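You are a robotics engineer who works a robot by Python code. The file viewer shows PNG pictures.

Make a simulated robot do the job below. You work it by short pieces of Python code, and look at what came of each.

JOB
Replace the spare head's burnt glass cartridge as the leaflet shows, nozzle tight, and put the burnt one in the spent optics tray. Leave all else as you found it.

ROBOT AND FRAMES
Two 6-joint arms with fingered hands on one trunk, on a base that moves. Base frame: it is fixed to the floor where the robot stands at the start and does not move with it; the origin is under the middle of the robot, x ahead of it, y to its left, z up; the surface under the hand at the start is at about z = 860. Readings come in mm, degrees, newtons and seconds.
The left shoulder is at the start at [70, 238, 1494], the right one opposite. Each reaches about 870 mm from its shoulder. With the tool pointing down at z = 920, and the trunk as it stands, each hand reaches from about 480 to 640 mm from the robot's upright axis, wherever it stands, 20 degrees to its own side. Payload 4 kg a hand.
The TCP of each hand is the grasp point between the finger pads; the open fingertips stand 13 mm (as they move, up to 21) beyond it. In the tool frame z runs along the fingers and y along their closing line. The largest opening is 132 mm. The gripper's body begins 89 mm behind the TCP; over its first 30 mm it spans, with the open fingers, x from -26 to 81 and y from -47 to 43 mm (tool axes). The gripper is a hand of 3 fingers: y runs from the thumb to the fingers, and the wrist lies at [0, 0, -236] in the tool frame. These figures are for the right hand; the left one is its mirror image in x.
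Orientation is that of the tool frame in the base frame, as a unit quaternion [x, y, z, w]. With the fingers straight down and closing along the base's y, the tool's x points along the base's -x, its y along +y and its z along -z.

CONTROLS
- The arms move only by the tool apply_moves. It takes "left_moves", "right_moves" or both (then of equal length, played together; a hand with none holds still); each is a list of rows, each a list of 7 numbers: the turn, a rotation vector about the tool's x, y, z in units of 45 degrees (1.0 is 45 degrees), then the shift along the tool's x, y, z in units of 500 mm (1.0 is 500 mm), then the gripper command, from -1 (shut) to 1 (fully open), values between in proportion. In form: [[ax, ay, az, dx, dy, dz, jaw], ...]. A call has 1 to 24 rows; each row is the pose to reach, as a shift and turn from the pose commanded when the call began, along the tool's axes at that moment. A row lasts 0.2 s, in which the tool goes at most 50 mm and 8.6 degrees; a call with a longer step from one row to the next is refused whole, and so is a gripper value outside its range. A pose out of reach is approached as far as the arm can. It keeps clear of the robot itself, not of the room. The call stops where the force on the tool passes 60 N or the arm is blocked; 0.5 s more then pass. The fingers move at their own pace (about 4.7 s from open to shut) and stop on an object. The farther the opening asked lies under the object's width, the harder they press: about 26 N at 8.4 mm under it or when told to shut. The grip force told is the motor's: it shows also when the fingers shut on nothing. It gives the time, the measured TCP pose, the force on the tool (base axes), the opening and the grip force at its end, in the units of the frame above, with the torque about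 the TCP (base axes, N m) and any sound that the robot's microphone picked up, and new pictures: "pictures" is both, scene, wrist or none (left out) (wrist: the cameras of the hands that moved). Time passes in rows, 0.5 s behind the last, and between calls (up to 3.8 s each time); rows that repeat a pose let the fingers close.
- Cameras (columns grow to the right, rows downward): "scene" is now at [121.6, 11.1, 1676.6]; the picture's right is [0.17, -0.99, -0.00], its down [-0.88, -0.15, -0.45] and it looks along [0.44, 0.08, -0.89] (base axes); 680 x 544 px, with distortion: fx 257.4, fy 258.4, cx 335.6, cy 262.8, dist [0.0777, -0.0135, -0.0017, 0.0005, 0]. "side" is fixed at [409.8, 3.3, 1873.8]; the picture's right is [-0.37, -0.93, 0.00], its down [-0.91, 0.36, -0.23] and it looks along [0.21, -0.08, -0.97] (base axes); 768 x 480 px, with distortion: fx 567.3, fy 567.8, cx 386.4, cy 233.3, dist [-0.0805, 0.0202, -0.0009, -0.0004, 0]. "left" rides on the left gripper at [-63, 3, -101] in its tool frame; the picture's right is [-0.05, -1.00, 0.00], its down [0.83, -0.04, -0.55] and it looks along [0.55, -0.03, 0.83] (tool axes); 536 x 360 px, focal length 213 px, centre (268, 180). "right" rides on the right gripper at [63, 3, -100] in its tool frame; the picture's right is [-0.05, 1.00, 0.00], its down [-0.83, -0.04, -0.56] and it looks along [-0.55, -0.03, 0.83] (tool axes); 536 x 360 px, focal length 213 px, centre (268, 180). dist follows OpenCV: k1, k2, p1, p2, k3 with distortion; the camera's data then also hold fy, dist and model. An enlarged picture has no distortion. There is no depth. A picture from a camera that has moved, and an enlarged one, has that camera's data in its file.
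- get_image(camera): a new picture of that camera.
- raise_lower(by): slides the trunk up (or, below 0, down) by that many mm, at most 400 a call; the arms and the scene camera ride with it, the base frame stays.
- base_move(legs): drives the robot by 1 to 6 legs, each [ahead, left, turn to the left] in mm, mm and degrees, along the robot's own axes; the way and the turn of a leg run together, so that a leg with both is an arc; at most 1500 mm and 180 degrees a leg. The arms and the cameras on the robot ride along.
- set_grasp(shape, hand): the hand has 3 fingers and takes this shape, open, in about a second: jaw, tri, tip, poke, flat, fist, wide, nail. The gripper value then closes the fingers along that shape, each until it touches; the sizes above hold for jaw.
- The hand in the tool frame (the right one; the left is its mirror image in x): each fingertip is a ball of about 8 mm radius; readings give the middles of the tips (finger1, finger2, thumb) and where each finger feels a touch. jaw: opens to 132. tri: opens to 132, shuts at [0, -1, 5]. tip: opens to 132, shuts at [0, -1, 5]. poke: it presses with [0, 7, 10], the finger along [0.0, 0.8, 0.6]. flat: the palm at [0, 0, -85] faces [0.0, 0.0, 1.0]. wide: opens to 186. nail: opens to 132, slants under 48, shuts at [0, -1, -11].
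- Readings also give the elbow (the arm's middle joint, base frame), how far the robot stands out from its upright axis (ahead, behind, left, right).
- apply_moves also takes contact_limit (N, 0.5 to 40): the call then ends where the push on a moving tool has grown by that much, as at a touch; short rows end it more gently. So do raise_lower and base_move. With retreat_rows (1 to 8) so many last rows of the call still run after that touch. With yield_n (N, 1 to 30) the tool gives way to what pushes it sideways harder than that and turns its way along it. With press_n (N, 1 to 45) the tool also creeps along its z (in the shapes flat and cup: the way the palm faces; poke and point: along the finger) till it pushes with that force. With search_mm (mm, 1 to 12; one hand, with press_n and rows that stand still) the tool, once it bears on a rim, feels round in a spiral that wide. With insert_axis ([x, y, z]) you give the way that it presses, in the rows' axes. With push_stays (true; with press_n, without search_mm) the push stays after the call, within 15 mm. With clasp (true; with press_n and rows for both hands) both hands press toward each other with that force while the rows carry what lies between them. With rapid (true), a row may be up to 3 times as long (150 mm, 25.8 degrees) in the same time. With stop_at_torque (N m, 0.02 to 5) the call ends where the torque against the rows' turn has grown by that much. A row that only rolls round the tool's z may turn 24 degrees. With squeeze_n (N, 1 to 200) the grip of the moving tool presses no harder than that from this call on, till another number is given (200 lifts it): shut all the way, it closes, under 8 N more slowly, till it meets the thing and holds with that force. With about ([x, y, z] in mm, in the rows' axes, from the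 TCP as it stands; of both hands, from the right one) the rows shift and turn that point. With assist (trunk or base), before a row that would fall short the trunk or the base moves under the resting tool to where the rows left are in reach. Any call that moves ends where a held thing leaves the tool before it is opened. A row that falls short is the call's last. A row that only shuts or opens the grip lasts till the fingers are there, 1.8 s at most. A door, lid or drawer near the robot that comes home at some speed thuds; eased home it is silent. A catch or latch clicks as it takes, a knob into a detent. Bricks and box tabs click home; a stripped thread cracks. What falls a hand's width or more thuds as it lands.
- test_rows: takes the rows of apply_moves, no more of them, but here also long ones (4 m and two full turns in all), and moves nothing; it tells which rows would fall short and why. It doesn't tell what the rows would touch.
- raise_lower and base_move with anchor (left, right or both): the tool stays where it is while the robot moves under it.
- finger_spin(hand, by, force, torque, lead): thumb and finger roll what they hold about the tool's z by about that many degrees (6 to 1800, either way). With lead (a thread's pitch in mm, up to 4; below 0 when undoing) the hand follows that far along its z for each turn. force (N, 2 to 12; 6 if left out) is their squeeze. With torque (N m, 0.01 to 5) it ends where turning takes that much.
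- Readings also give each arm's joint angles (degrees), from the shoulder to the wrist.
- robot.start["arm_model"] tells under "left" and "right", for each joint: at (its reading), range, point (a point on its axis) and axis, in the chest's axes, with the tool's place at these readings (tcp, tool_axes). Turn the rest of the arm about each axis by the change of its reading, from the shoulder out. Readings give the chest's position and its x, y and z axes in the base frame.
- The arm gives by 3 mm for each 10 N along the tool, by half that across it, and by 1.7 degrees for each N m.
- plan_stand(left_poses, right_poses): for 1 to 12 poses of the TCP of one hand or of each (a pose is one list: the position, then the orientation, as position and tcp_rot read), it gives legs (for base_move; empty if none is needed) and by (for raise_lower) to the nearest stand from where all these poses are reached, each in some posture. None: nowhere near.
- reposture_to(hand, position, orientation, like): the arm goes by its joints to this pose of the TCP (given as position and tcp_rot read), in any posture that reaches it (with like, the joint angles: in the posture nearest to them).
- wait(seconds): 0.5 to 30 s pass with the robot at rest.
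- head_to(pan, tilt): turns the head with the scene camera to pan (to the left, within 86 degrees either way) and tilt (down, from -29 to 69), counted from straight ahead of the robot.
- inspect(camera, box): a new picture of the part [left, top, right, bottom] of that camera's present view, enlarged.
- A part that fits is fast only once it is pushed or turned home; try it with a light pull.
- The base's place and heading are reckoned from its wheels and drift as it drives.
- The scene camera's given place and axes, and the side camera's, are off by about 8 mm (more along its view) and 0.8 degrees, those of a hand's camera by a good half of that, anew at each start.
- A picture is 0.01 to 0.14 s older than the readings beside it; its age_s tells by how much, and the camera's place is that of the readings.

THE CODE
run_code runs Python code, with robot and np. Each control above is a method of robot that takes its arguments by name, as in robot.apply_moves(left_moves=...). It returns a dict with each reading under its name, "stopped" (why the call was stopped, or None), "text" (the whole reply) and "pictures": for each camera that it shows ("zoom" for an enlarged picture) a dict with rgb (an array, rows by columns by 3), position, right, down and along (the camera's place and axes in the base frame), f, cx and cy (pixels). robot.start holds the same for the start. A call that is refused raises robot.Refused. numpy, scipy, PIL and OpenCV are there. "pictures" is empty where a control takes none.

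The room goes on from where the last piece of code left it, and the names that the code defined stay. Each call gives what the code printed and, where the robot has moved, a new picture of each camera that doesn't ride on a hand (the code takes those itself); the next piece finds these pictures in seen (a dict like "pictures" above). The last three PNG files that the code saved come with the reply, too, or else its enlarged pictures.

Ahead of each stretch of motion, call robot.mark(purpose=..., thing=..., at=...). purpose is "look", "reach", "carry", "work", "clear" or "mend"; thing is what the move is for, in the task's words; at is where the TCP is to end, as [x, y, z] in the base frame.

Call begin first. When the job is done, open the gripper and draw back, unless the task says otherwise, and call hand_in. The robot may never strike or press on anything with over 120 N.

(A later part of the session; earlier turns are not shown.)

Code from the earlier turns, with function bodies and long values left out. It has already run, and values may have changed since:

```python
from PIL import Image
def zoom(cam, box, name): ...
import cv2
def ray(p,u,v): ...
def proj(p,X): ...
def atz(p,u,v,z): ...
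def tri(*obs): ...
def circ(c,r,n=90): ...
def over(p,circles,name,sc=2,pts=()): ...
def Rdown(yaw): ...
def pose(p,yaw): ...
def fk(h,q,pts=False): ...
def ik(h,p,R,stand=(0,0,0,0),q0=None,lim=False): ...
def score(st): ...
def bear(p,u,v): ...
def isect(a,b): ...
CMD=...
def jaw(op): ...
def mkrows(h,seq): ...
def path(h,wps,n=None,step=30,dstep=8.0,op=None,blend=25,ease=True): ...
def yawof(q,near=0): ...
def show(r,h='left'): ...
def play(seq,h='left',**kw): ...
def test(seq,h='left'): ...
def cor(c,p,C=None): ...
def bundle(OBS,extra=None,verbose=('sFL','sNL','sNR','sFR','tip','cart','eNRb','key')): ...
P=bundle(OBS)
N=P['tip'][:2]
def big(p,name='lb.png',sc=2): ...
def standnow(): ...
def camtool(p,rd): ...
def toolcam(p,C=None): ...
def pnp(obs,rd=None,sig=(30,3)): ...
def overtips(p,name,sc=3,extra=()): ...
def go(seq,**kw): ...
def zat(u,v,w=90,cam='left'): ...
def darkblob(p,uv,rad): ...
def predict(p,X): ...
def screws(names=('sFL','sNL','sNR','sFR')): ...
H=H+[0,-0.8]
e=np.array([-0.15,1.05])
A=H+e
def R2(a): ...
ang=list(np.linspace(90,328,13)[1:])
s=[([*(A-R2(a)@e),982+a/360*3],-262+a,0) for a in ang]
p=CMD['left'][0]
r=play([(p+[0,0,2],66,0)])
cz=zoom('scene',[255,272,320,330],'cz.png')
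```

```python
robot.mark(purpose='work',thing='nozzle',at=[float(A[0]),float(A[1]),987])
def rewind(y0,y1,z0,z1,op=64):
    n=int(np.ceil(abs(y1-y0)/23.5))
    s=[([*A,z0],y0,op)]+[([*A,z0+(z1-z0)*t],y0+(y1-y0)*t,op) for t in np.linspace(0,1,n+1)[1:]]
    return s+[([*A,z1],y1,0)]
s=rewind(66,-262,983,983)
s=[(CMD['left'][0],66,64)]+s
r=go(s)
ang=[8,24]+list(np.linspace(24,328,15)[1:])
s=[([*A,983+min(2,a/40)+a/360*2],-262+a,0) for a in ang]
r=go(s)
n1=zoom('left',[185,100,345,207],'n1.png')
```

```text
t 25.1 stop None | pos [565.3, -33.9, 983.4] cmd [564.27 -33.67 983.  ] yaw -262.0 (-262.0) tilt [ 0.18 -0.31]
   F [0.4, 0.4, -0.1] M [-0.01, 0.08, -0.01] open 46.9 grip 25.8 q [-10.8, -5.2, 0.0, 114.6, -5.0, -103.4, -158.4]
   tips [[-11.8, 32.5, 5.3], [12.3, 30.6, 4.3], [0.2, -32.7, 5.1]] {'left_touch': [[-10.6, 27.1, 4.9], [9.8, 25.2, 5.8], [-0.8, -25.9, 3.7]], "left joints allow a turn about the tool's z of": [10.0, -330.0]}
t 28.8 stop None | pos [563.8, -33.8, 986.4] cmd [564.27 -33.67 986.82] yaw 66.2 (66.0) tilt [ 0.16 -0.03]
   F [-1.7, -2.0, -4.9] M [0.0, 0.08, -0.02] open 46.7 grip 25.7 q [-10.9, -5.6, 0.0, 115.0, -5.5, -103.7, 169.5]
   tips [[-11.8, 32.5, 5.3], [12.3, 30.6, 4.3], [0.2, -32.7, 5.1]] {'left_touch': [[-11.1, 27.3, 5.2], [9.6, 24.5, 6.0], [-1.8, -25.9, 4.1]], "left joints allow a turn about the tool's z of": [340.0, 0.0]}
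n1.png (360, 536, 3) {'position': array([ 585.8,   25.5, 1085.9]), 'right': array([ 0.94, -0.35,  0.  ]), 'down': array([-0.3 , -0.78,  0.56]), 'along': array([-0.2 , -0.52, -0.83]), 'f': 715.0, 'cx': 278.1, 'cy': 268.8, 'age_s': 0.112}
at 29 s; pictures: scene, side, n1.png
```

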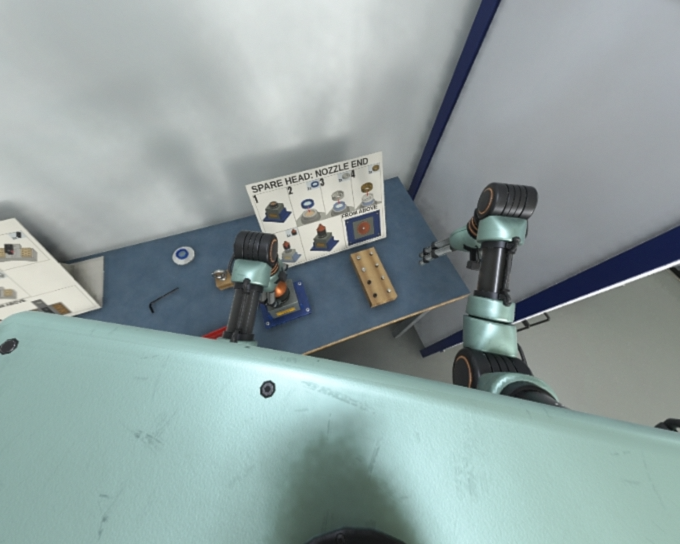

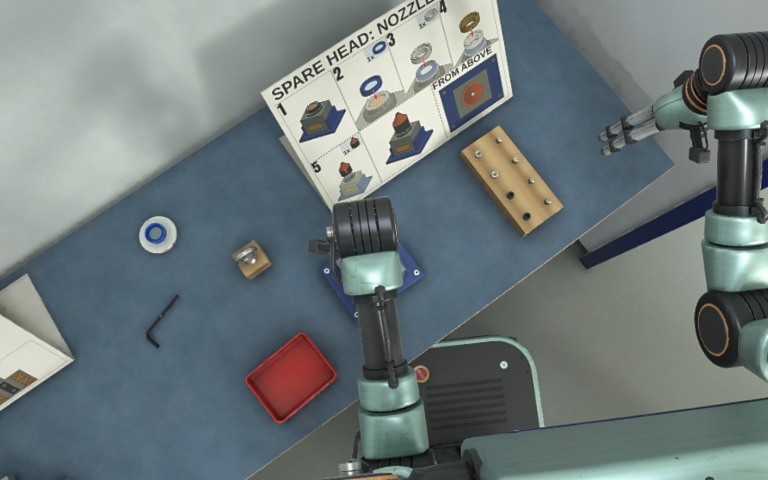

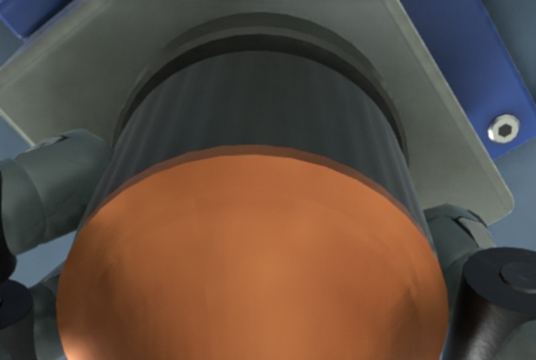

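```python
s=[(CMD['left'][0],66,64)]+rewind(66,-262,985,985)[1:]
r=go(s)
s=[([*A,985+min(2,a/40)+a/360*2],-262+a,0) for a in ang]
r=go(s)
n1=zoom('left',[185,100,345,207],'n1.png')
```

```text
t 34.8 stop None | pos [564.1, -33.7, 986.1] cmd [564.27 -33.67 985.  ] yaw -262.0 (-262.0) tilt [-0.14 -0.33]
   F [1.2, -1.1, 0.3] M [-0.03, 0.01, -0.06] open 46.9 grip 26.3 q [-10.7, -5.2, 0.0, 114.9, -5.0, -103.9, -158.5]
   tips [[-11.9, 30.7, 4.6], [12.3, 30.6, 4.3], [0.4, -32.9, 4.2]] {'left_touch': [[-9.6, 26.1, 5.3], [10.7, 25.1, 5.6], [-1.5, -27.8, 3.6]], "left joints allow a turn about the tool's z of": [10.0, -330.0]}
t 38.4 stop None | pos [562.4, -32.4, 987.7] cmd [564.27 -33.67 988.82] yaw 66.1 (66.0) tilt [-0.25 -0.03]
   F [-2.3, -1.1, -4.3] M [0.03, 0.1, -0.07] open 46.5 grip 26.1 q [-10.7, -5.5, 0.0, 115.2, -5.4, -104.3, 169.4]
   tips [[-11.9, 30.7, 4.6], [12.3, 30.6, 4.3], [-0.4, -32.5, 3.8]] {'left_touch': [[-10.5, 26.1, 4.8], [9.6, 24.5, 5.5], [-0.5, -27.4, 4.5]], "left joints allow a turn about the tool's z of": [340.0, 0.0]}
n1.png (360, 536, 3) {'position': array([ 585.3,   25.2, 1087.8]), 'right': array([ 0.93, -0.36,  0.  ]), 'down': array([-0.3 , -0.78,  0.56]), 'along': array([-0.2 , -0.52, -0.83]), 'f': 715.0, 'cx': 278.1, 'cy': 268.8, 'age_s': 0.121}
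at 38 s; pictures: scene, side, n1.png
```

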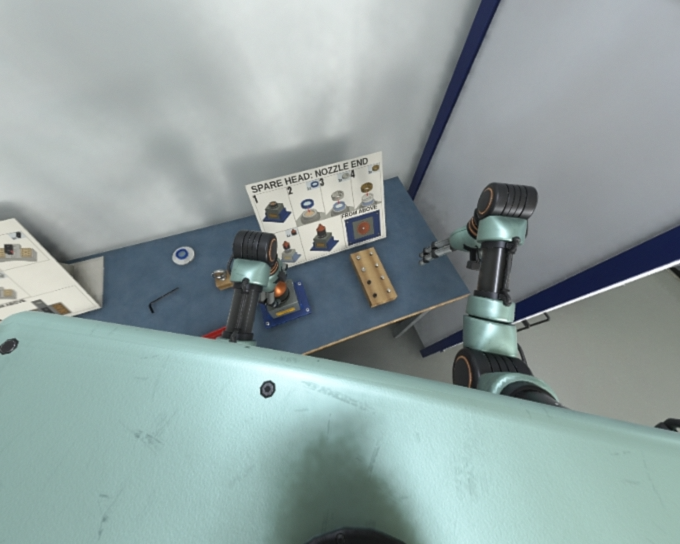

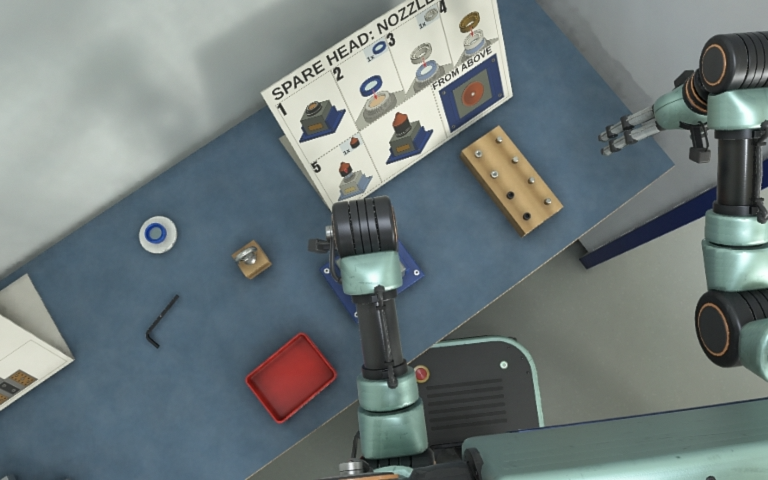

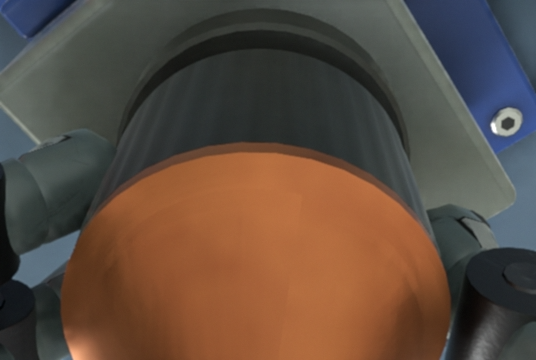

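```python
cz3=zoom('scene',[255,272,320,330],'cz3.png')
from scipy.ndimage import map_coordinates, gaussian_filter
def prof(p,a,b,n=400,w=6):
    a=np.array(a,float);b=np.array(b,float);t=np.linspace(0,1,n);d=(b-a)/np.linalg.norm(b-a);nn=np.array([-d[1],d[0]])
    out=0
    for k in np.arange(-w,w+1):
        q=a[None]+t[:,None]*(b-a)+k*nn
        out=out+np.stack([map_coordinates(p['rgb'][...,c].astype(float),[q[:,1],q[:,0]],order=1) for c in range(3)],1)
    return t*np.linalg.norm(b-a),out/(2*w+1)
for p in (cz,cz3):
    t,v=prof(p,(268,205),(288,235)); g=v[:,0]-v[:,2]; m=(g[:60].mean()+g[-60:].mean())/2
    i=np.where(g>g[-60:].mean()+25)[0][-1]; print('copper edge',t[i],darkblob(p,(527,354),25),darkblob(p,(152,480),25))
C3=cor('scene',cz3); print('px per mm',proj(C3,[N[0]-25,N[1]-12,1004])-proj(C3,[N[0]-25,N[1]-12,1003]))
Image.fromarray(np.hstack([cv2.resize(p['rgb'][130:330,200:400],None,fx=4,fy=4,interpolation=cv2.INTER_CUBIC) for p in (cz,cz3)])).save('o1.png')
```

```text
cz3.png (545, 680, 3) {'position': array([ 281.1, -168.1, 1676.7]), 'right': array([-0.11, -0.99, -0.  ]), 'down': array([-0.89,  0.1 , -0.45]), 'along': array([ 0.45, -0.05, -0.89]), 'f': 2439.6, 'cx': 792.8, 'cy': -86.5, 'age_s': 0.108}
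copper edge 19.699503209301994 (527.070575461455, 352.90662323561344) (151.5056179775281, 479.0842696629214)
copper edge 16.08491546447594 (526.0612903225806, 353.3559139784946) (150.6045197740113, 479.75517890772124)
px per mm [-0.62 -1.17]
at 38 s; pictures: cz3.png, o1.png
```

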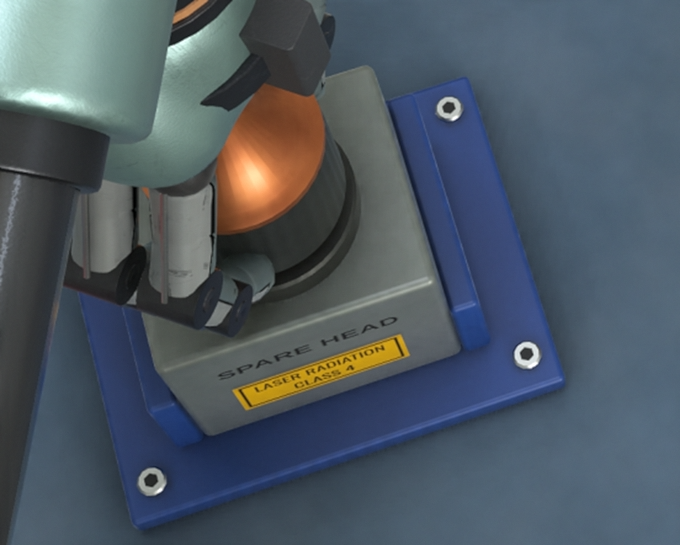

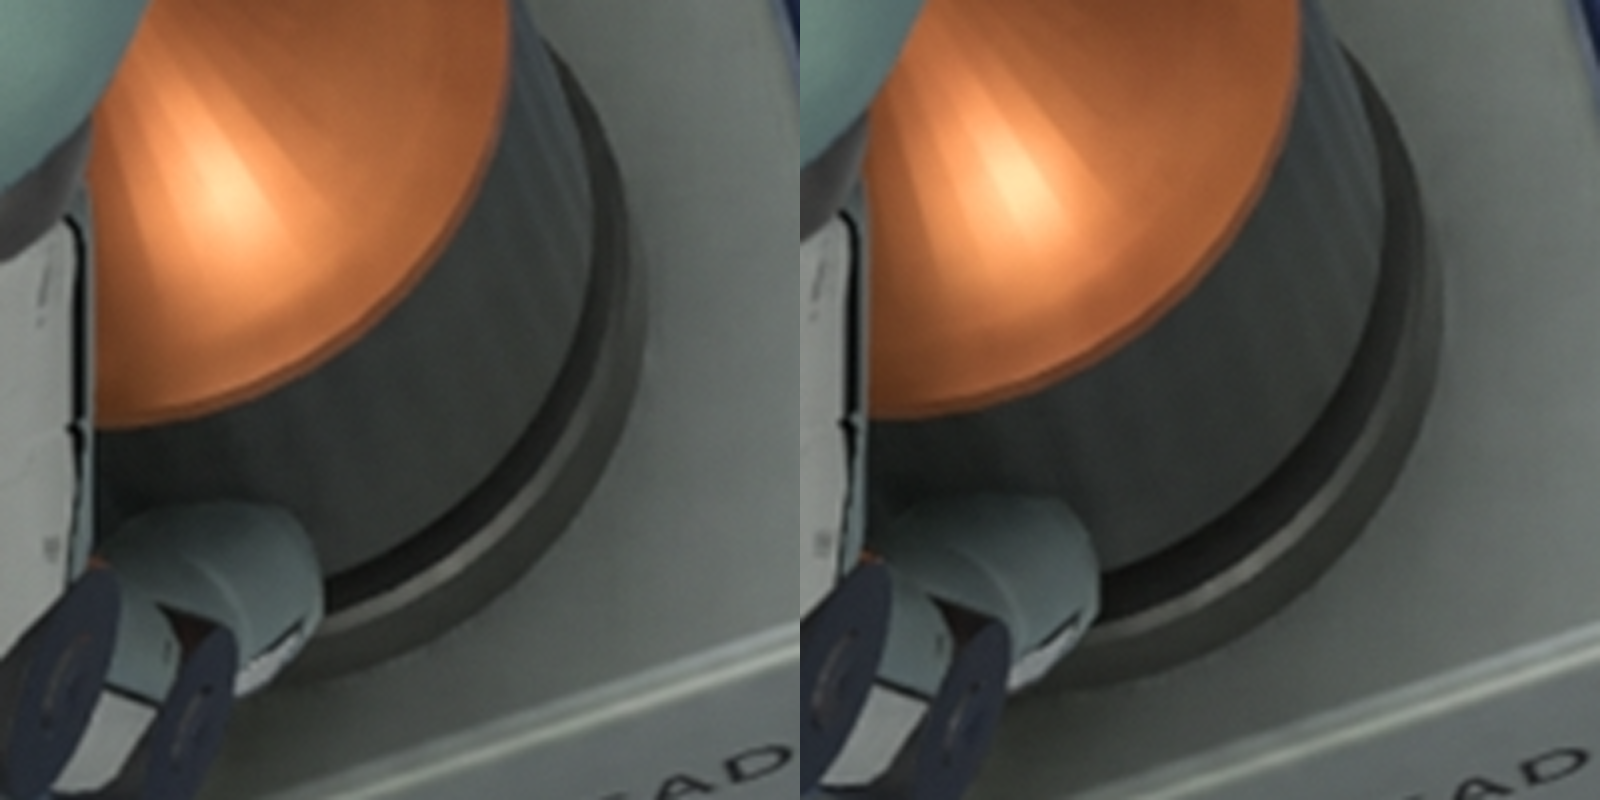

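```python
def rise():
    p=robot.inspect(camera='scene',box=[255,272,320,330])['pictures']['zoom']
    t,v=prof(p,(258,190),(288,235),n=600); g=v[:,0]-v[:,2]
    i=np.where(g>g[-60:].mean()+25)[0][-1]; b=darkblob(p,(527,354),25)
    sh=(np.array(b)-[527.07,352.9])@np.array([20,30])/36.06
    x=1.37+(19.70-(t[i]-18.03-sh))/1.32; print('rise %.2f'%x); Image.fromarray(p['rgb']).save('cz3.png'); return x
s=[(CMD['left'][0],66,64)]+rewind(66,-262,986,986)[1:]
r=go(s)
s=[([*A,986+min(3,a/30)+a/360*1.5],-262+a,0) for a in ang]
r=go(s)
rise()
```

```text
Traceback (most recent call last):
  File "code39", line 8, in <module>
    r=go(s)
  File "code29", line 12, in go
    return play(seq,**kw)
  File "code16", line 42, in play
    r=robot.apply_moves(**{h+'_moves':mkrows(h,seq)},**kw)
Refused: row 2 steps farther than a row can; nothing moved
at 38 s; pictures: scene, side
```

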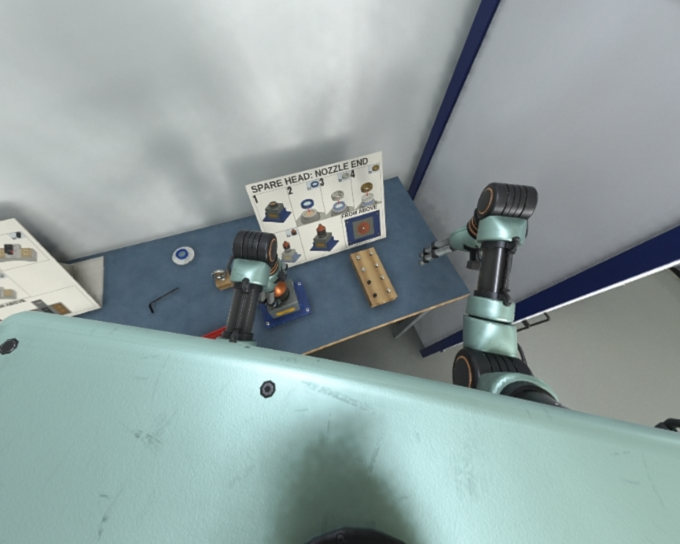

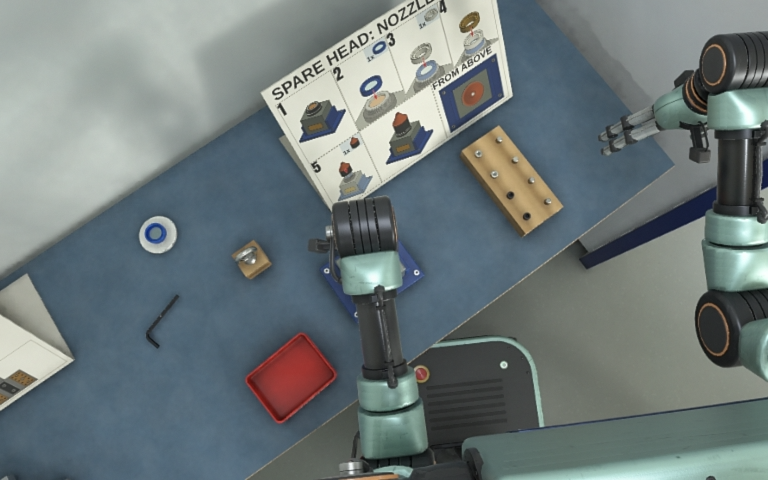

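```python
r=go(rewind(66,-262,CMD['left'][0][2],986))
s=[([*A,986+min(3,a/30)+a/360*1.5],-262+a,0) for a in ang]
r=go(s)
rise()
```

```text
t 44.9 stop None | pos [564.7, -34.9, 987.0] cmd [564.27 -33.67 986.  ] yaw -262.0 (-262.0) tilt [ 0.02 -0.32]
   F [1.4, -0.4, 0.2] M [-0.02, 0.07, -0.03] open 47.7 grip 26.1 q [-10.7, -5.1, 0.0, 115.1, -4.8, -104.2, -158.4]
   tips [[-11.5, 32.2, 5.5], [12.3, 30.6, 4.3], [0.3, -33.2, 3.3]] {'left_touch': [[-9.3, 26.9, 5.8], [9.4, 25.9, 5.3], [-0.7, -27.0, 2.5]], "left joints allow a turn about the tool's z of": [10.0, -330.0]}
t 48.6 stop None | pos [563.9, -32.7, 989.7] cmd [564.27 -33.67 990.37] yaw 66.2 (66.0) tilt [ 0.28 -0.23]
   F [0.1, 1.0, -3.0] M [-0.01, 0.01, -0.01] open 47.2 grip 26.1 q [-10.7, -5.4, 0.0, 115.8, -5.3, -104.6, 169.6]
   tips [[-12.5, 31.1, 4.9], [12.3, 30.6, 4.3], [-0.5, -32.2, 3.4]] {'left_touch': [[-10.3, 25.8, 5.2], [10.4, 25.4, 4.8], [-1.6, -26.6, 3.8]], "left joints allow a turn about the tool's z of": [340.0, 0.0]}
rise 11.24
at 49 s; pictures: scene, side, cz3.png
```

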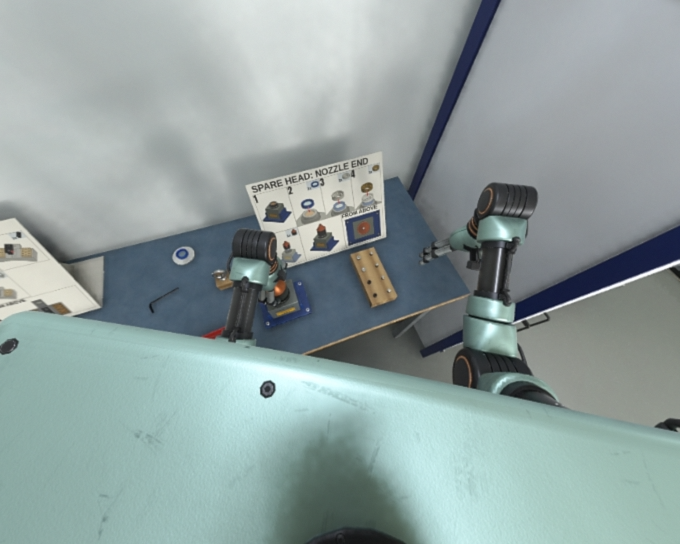

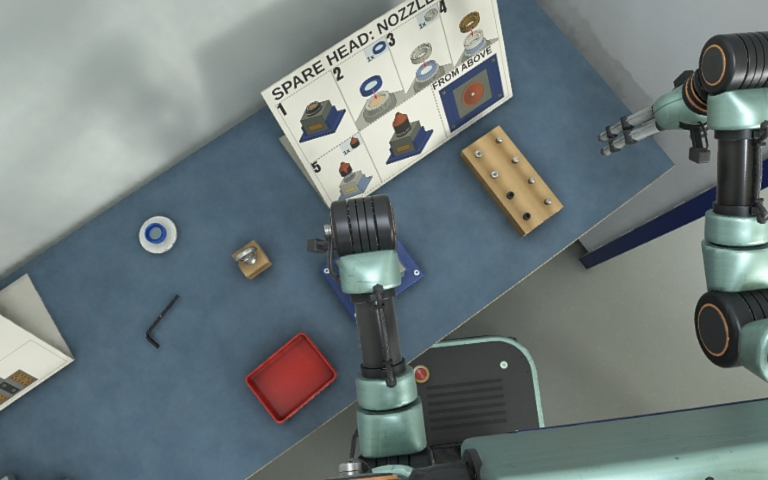

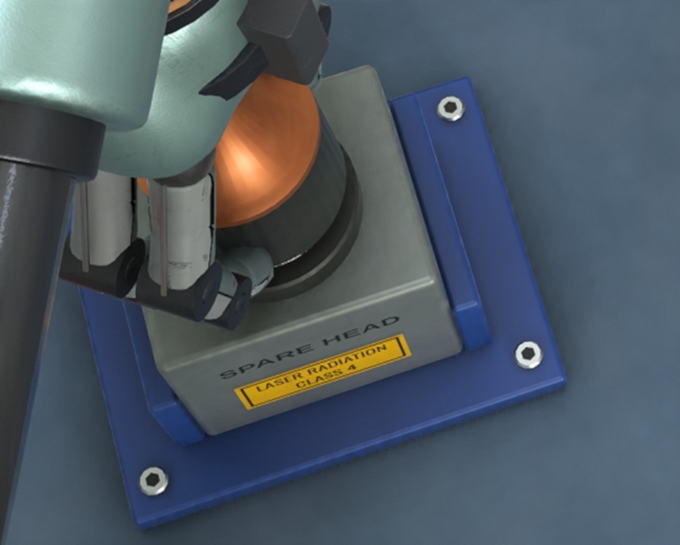

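```python
PN=np.array([445,15.])
robot.mark(purpose='carry',thing='nozzle',at=[445,15,880])
s=path('left',[([*A,1043],66)],step=9)
r=go(s,contact_limit=8,pictures='wrist'); big(r['pictures']['left'])
cz=zoom('scene',[255,272,320,330],'cz.png')
```

```text
t 51.2 stop None | pos [564.6, -33.8, 1042.1] cmd [ 564.27  -33.67 1043.  ] yaw 66.1 (66.0) tilt [ 0.35 -0.32]
   F [0.1, 0.5, -2.1] M [0.0, -0.01, 0.0] open 47.2 grip 26.2 q [-8.3, -6.7, 0.0, 123.3, -7.2, -114.4, 167.8]
   tips [[-12.5, 31.1, 4.9], [12.3, 30.6, 4.3], [-0.2, -33.6, 3.4]] {'left_touch': [[-10.1, 26.2, 5.1], [9.3, 25.2, 4.7], [-0.7, -26.4, 3.6]], "left joints allow a turn about the tool's z of": [340.0, 0.0]}
cz.png (545, 680, 3) {'position': array([ 281.4, -167.5, 1676.7]), 'right': array([-0.11, -0.99, -0.  ]), 'down': array([-0.89,  0.1 , -0.45]), 'along': array([ 0.45, -0.05, -0.89]), 'f': 2439.6, 'cx': 792.8, 'cy': -86.5, 'age_s': 0.112}
at 51 s; pictures: scene, side, lb.png, cz.png
```

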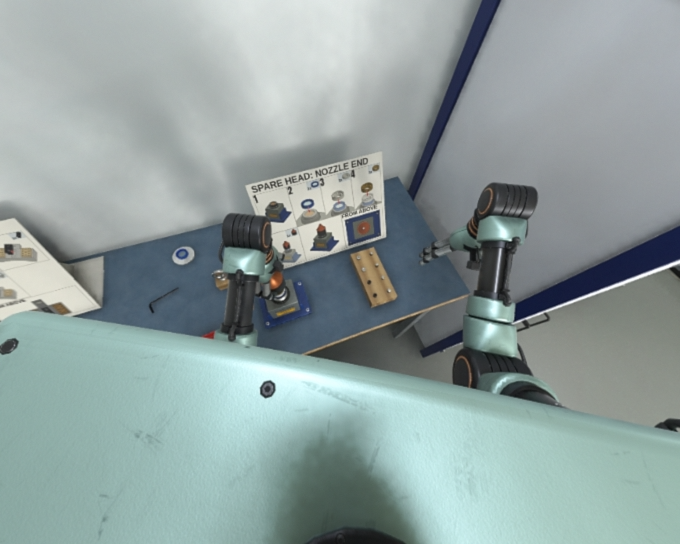

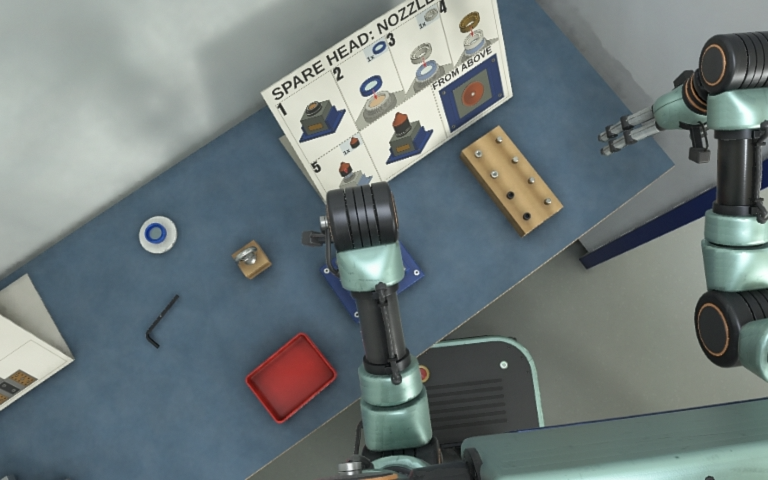

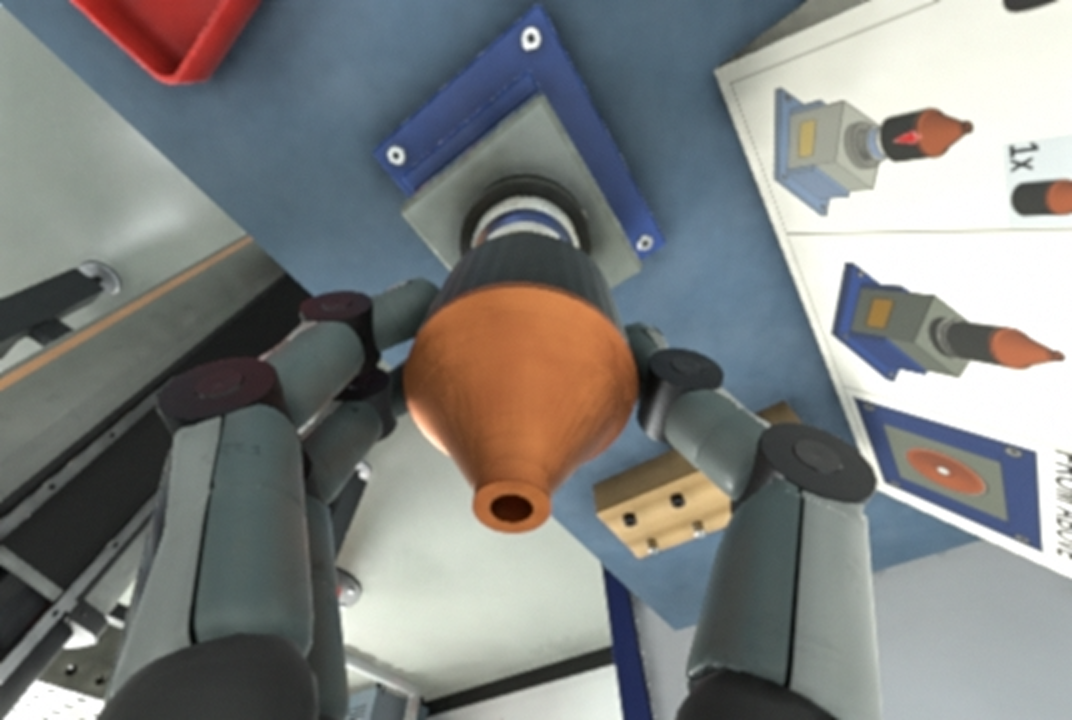

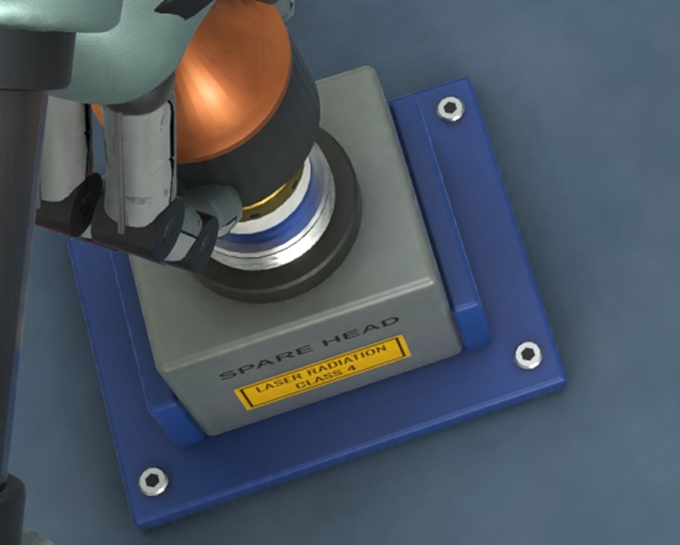

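```python
def reg(cam,p,obs):
    # shift a fixed camera's picture so that known landmarks fit
    c=cor(cam,p); d=np.mean([np.array(uv)-proj(c,P[n]) for n,uv in obs],0); c['cx']+=d[0]; c['cy']+=d[1]
    print('shift',d,[np.array(uv)-proj(c,P[n]) for n,uv in obs]); return c
CZ=reg('scene',cz,[('sNR',darkblob(cz,(527,354),25)),('sNL',darkblob(cz,(152,480),25)),('sFR',darkblob(cz,(450,107),25))])
cs=[([*N,959],30),([*N,971],24),([*N,971],18.5),([*N,984],18.5),([*N,997],18.5),([*N,1010],18.5),([*N,1023],28)]
def crop(c,l,t,r_,b):
    c=dict(c); c['rgb']=np.ascontiguousarray(c['rgb'][t:b,l:r_]); c['cx']-=l; c['cy']-=t; return c
over(crop(CZ,150,80,400,320),cs,'o1.png',sc=5)
st0=standnow()
for p in ([560,135,1030],[560,135,881],[550,215,960],[550,215,881],[445,15,1030],[445,15,881],[440,165,950],[440,165,880],[600,260,960],[600,260,881],[670,75,875]):
    print(p,np.round(ik('left',p,Rdown(66).as_matrix(),st0,q0=[-10,10,0,110,10,-90,170])[0]))
SD=cor('side',robot.start['pictures']['side'])
over(SD,[([560,135,861],19),([550,215,861],19),([445,15,861],28),([600,260,861],28)],'o2.png')
```

```text
shift [ 3.33 -3.6 ] [array([-0.39,  0.17]), array([ 0.48, -0.95]), array([-0.09,  0.78])]
[560, 135, 1030] [-25.  53.   0. 123.  46. -86. 197.]
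[560, 135, 881] [-19.  27.   0.  97.  26. -77. 175.]
[550, 215, 960] [-35.  59.   0. 108.  51. -66. 189.]
[550, 215, 881] [-25.  40.   0.  93.  39. -67. 174.]
[445, 15, 1030] [ -34.   -4.    0.  139.   -3. -105.  169.]
[445, 15, 881] [-32.  -2.   0. 111.  -1. -79. 171.]
[440, 165, 950] [-51.  52.   0. 123.  34. -64. 200.]
[440, 165, 880] [-42.  34.   0. 109.  27. -64. 183.]
[600, 260, 960] [-26.  59.   0.  96.  56. -68. 177.]
[600, 260, 881] [-16.  42.   0.  80.  45. -67. 165.]
[670, 75, 875] [  4.  15.   0.  76.  15. -81. 168.]
at 51 s; pictures: o1.png, o2.png
```

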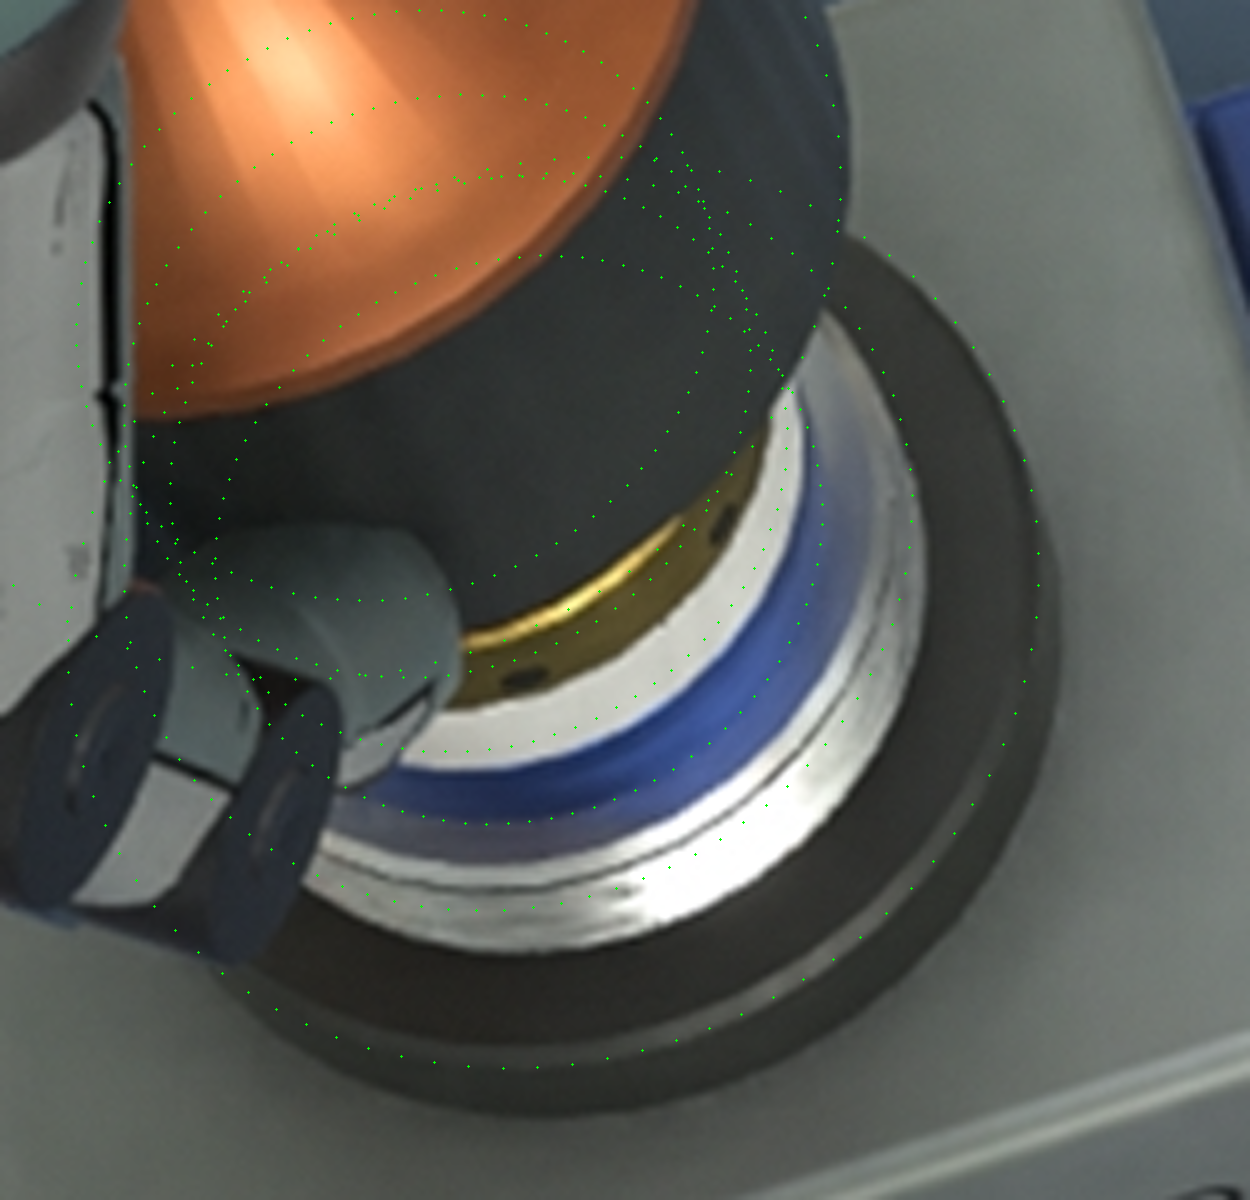

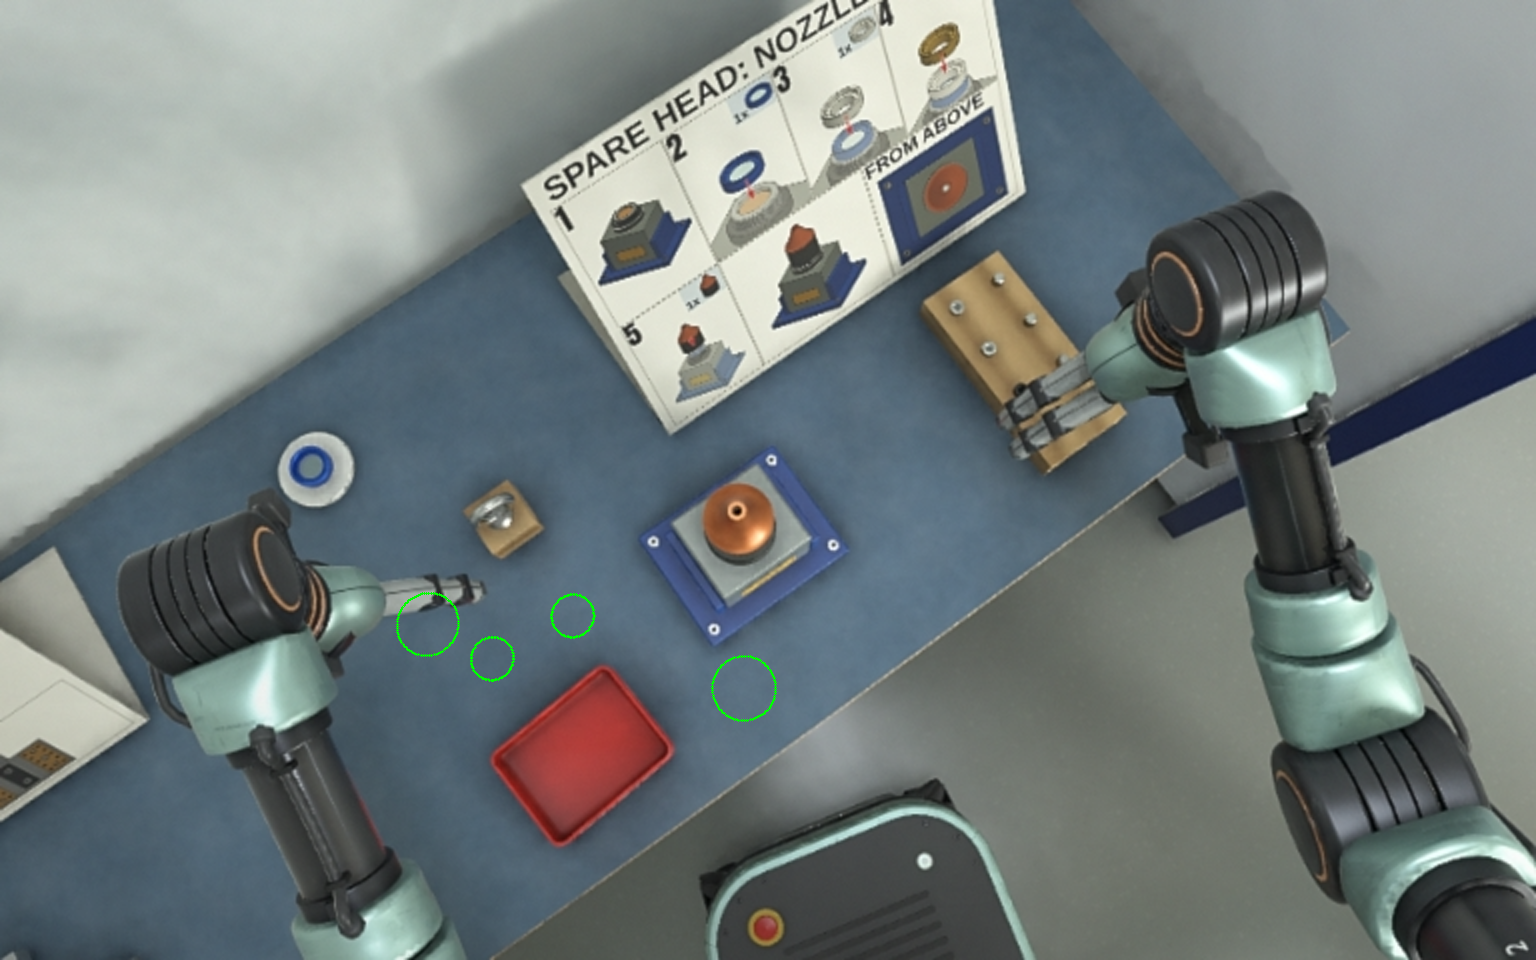

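```python
PN=np.array([440,24.]); YN=55
robot.mark(purpose='carry',thing='nozzle',at=[440,24,881])
s=path('left',[([*PN,1030],60),([*PN,889],YN)],step=28,blend=50)
print([np.round(a[0]) for a in s])
r=go(s)
s=[([*PN,z],YN,0) for z in (886,884,882,880.5,879,877.5,876)]
r=go(s,contact_limit=3,pictures='wrist'); print(r['text']); big(r['pictures']['left'])
```

```text
[array([ 556.,  -30., 1042.]), array([ 541.,  -23., 1041.]), array([ 517.,  -12., 1038.]), array([ 493.,   -1., 1036.]), array([ 470.,   10., 1031.]), array([ 450.,   19., 1017.]), array([441.,  24., 994.]), array([440.,  24., 968.]), array([440.,  24., 941.]), array([440.,  24., 915.]), array([440.,  24., 898.]), array([440.,  24., 889.])]
t 53.9 stop None | pos [440.2, 23.3, 889.4] cmd [440.  24. 889.] yaw 55.2 (55.0) tilt [-0.1  -0.31]
   F [0.1, -0.4, -2.1] M [-0.01, 0.03, 0.02] open 47.2 grip 25.9 q [-34.4, 0.6, 0.0, 114.0, 0.8, -79.5, 161.1]
   tips [[-12.5, 31.1, 4.9], [12.3, 30.6, 4.3], [0.1, -31.7, 2.4]] {'left_touch': [[-10.8, 26.2, 5.4], [10.7, 25.1, 4.1], [-1.3, -27.2, 3.7]], "left joints allow a turn about the tool's z of": [330.0, -10.0]}
t 55.8 stop stopped in row 7 (left hand): the force on the tool changed by as much as was asked; the commanded pose now lies on the row's line, as far along as the tool got | pos [439.6, 22.9, 881.5] cmd [440.  24. 876.] yaw 55.3 (55.0) tilt [-0.1  -0.31]
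   F [0.1, 0.0, -1.2] M [0.03, 0.04, -0.01] open 47.4 grip 26.4 q [-33.8, 0.3, 0.0, 112.1, 0.6, -78.2, 161.0]
   tips [[-12.5, 31.1, 4.9], [12.3, 30.6, 4.3], [-0.1, -32.9, 3.3]] {'left_touch': [[-10.0, 25.9, 5.5], [10.0, 24.2, 5.3], [-0.8, -26.2, 3.5]], "left joints allow a turn about the tool's z of": [330.0, -10.0], 'stopped in row 7 (left hand)': "the force on the tool changed by as much as was asked; the commanded pose now lies on the row's line, as far along as the tool got"}
time_s: 55.8
left_position: [439.6, 22.9, 881.5]
left_tcp_rot: [-0.464, 0.886, -0.002, -0.002]
left_contact_force: [0.1, 0.0, -1.2]
left_moment: [0.03, 0.04, -0.01]
left_opening: 47.4
left_finger_force: 26.4
left_shape: jaw
left_fingertips: [[-12.5, 31.1, 4.9], [12.3, 30.6, 4.3], [-0.1, -32.9, 3.3]]
left_touch: [[-10.0, 25.9, 5.5], [10.0, 24.2, 5.3], [-0.8, -26.2, 3.5]]
left_joint angles: [-33.8, 0.3, 0.0, 112.1, 0.6, -78.2, 161.0]
left_elbow: [148.5, 107.1, 1214.3]
right_position: [566.8, -509.6, 1062.4]
right_tcp_rot: [0.137, 0.991, 0.0, 0.0]
right_contact_force: [-0.1, -0.4, 0.7]
right_moment: [-0.02, 0.01, 0.03]
right_opening: 131.5
right_finger_force: 0.1
right_shape: jaw
right_fingertips: [[12.8, 74.1, 5.2], [-11.6, 74.3, 5.0], [0.5, -75.0, 3.4]]
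right_joint angles: [16.2, 0.6, 0.0, 98.5, 0.6, -114.7, -89.9]
right_elbow: [278.4, -428.7, 1193.7]
left joints allow a turn about the tool's z of: [330.0, -10.0]
trunk travel left (down, up): [-940.0, 0.0]
robot x, y, heading: [159.6, -149.1, -15.7]
stands out: [528.0, 271.0, 326.0, 326.0]
chest position: [165.0, -146.3, 1494.6]
chest axes: [[0.9623, -0.2719, -0.0015], [0.2719, 0.9623, -0.0001], [0.0015, -0.0003, 1.0]]
head pan, tilt: [9.7, 63.1]
stopped in row 7 (left hand): the force on the tool changed by as much as was asked; the commanded pose now lies on the row's line, as far along as the tool got
at 56 s; pictures: scene, side, lb.png
```

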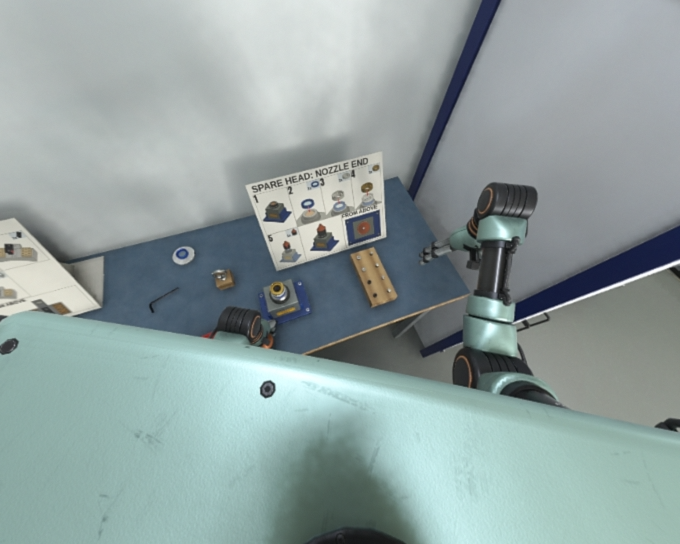

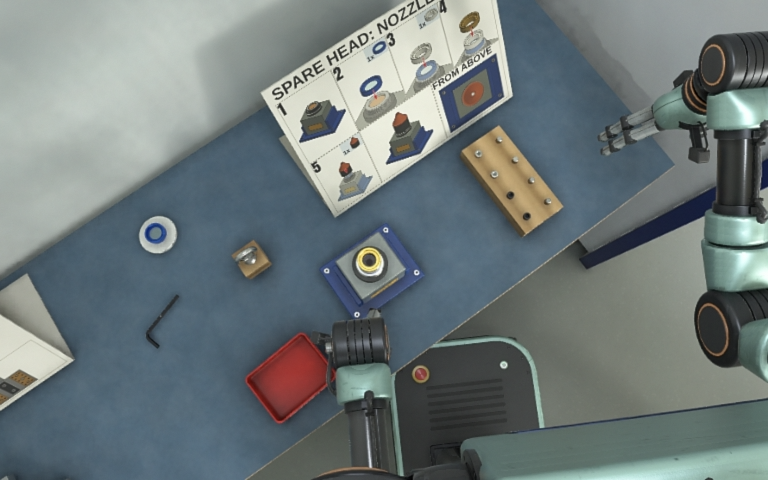

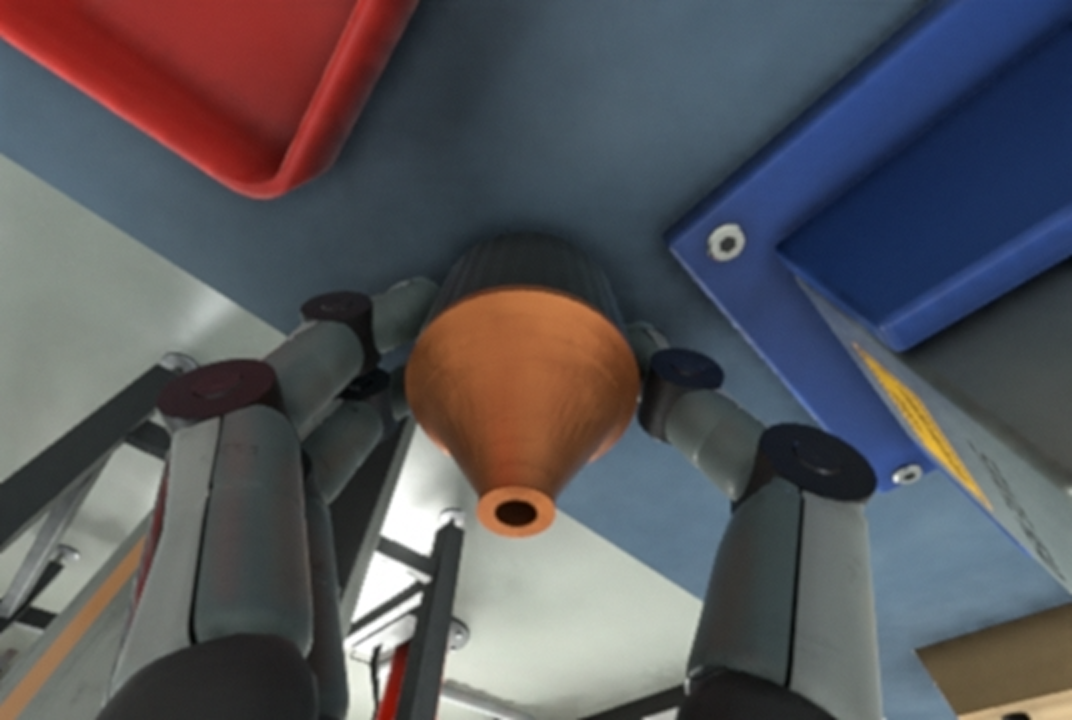

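```python
CMD['left']=[np.array([*PN,881.2]),YN,0]
noz_set=r['pictures']['left']
ss=zoom('side',[335,235,405,290],'ss.png')
cz=robot.inspect(camera='scene',box=[255,272,320,330])['pictures']['zoom']
cq=zoom('scene',[262,276,300,308],'cq.png')
CZ=reg('scene',cz,[('sNR',darkblob(cz,(527,354),25)),('sFR',darkblob(cz,(450,107),25))])
c0=cor('scene',cz); CQ=cor('scene',cq); k=cq['f']/cz['f']; CQ['cx']+=(CZ['cx']-c0['cx'])*k; CQ['cy']+=(CZ['cy']-c0['cy'])*k
cs=[([*N,971],18.5),([*N,981],18.5),([*N,991],18.5),([*N,1001],18.5)]
over(crop(CQ,140,70,540,470),cs,'o1.png',sc=3)
```

```text
ss.png (480, 768, 3) {'position': array([ 409.8,    3.3, 1873.8]), 'right': array([-0.37, -0.93,  0.  ]), 'down': array([-0.91,  0.36, -0.23]), 'along': array([ 0.21, -0.08, -0.97]), 'f': 4950.8, 'cx': 527.0, 'cy': -15.2, 'age_s': 0.117}
cq.png (545, 680, 3) {'position': array([ 280.6, -166.9, 1676.7]), 'right': array([-0.11, -0.99, -0.  ]), 'down': array([-0.89,  0.1 , -0.45]), 'along': array([ 0.45, -0.05, -0.89]), 'f': 4236.3, 'cx': 1234.2, 'cy': -204.7, 'age_s': 0.104}
shift [ 3.21 -3.05] [array([-0.15, -0.27]), array([0.15, 0.27])]
at 56 s; pictures: ss.png, cq.png, o1.png
```

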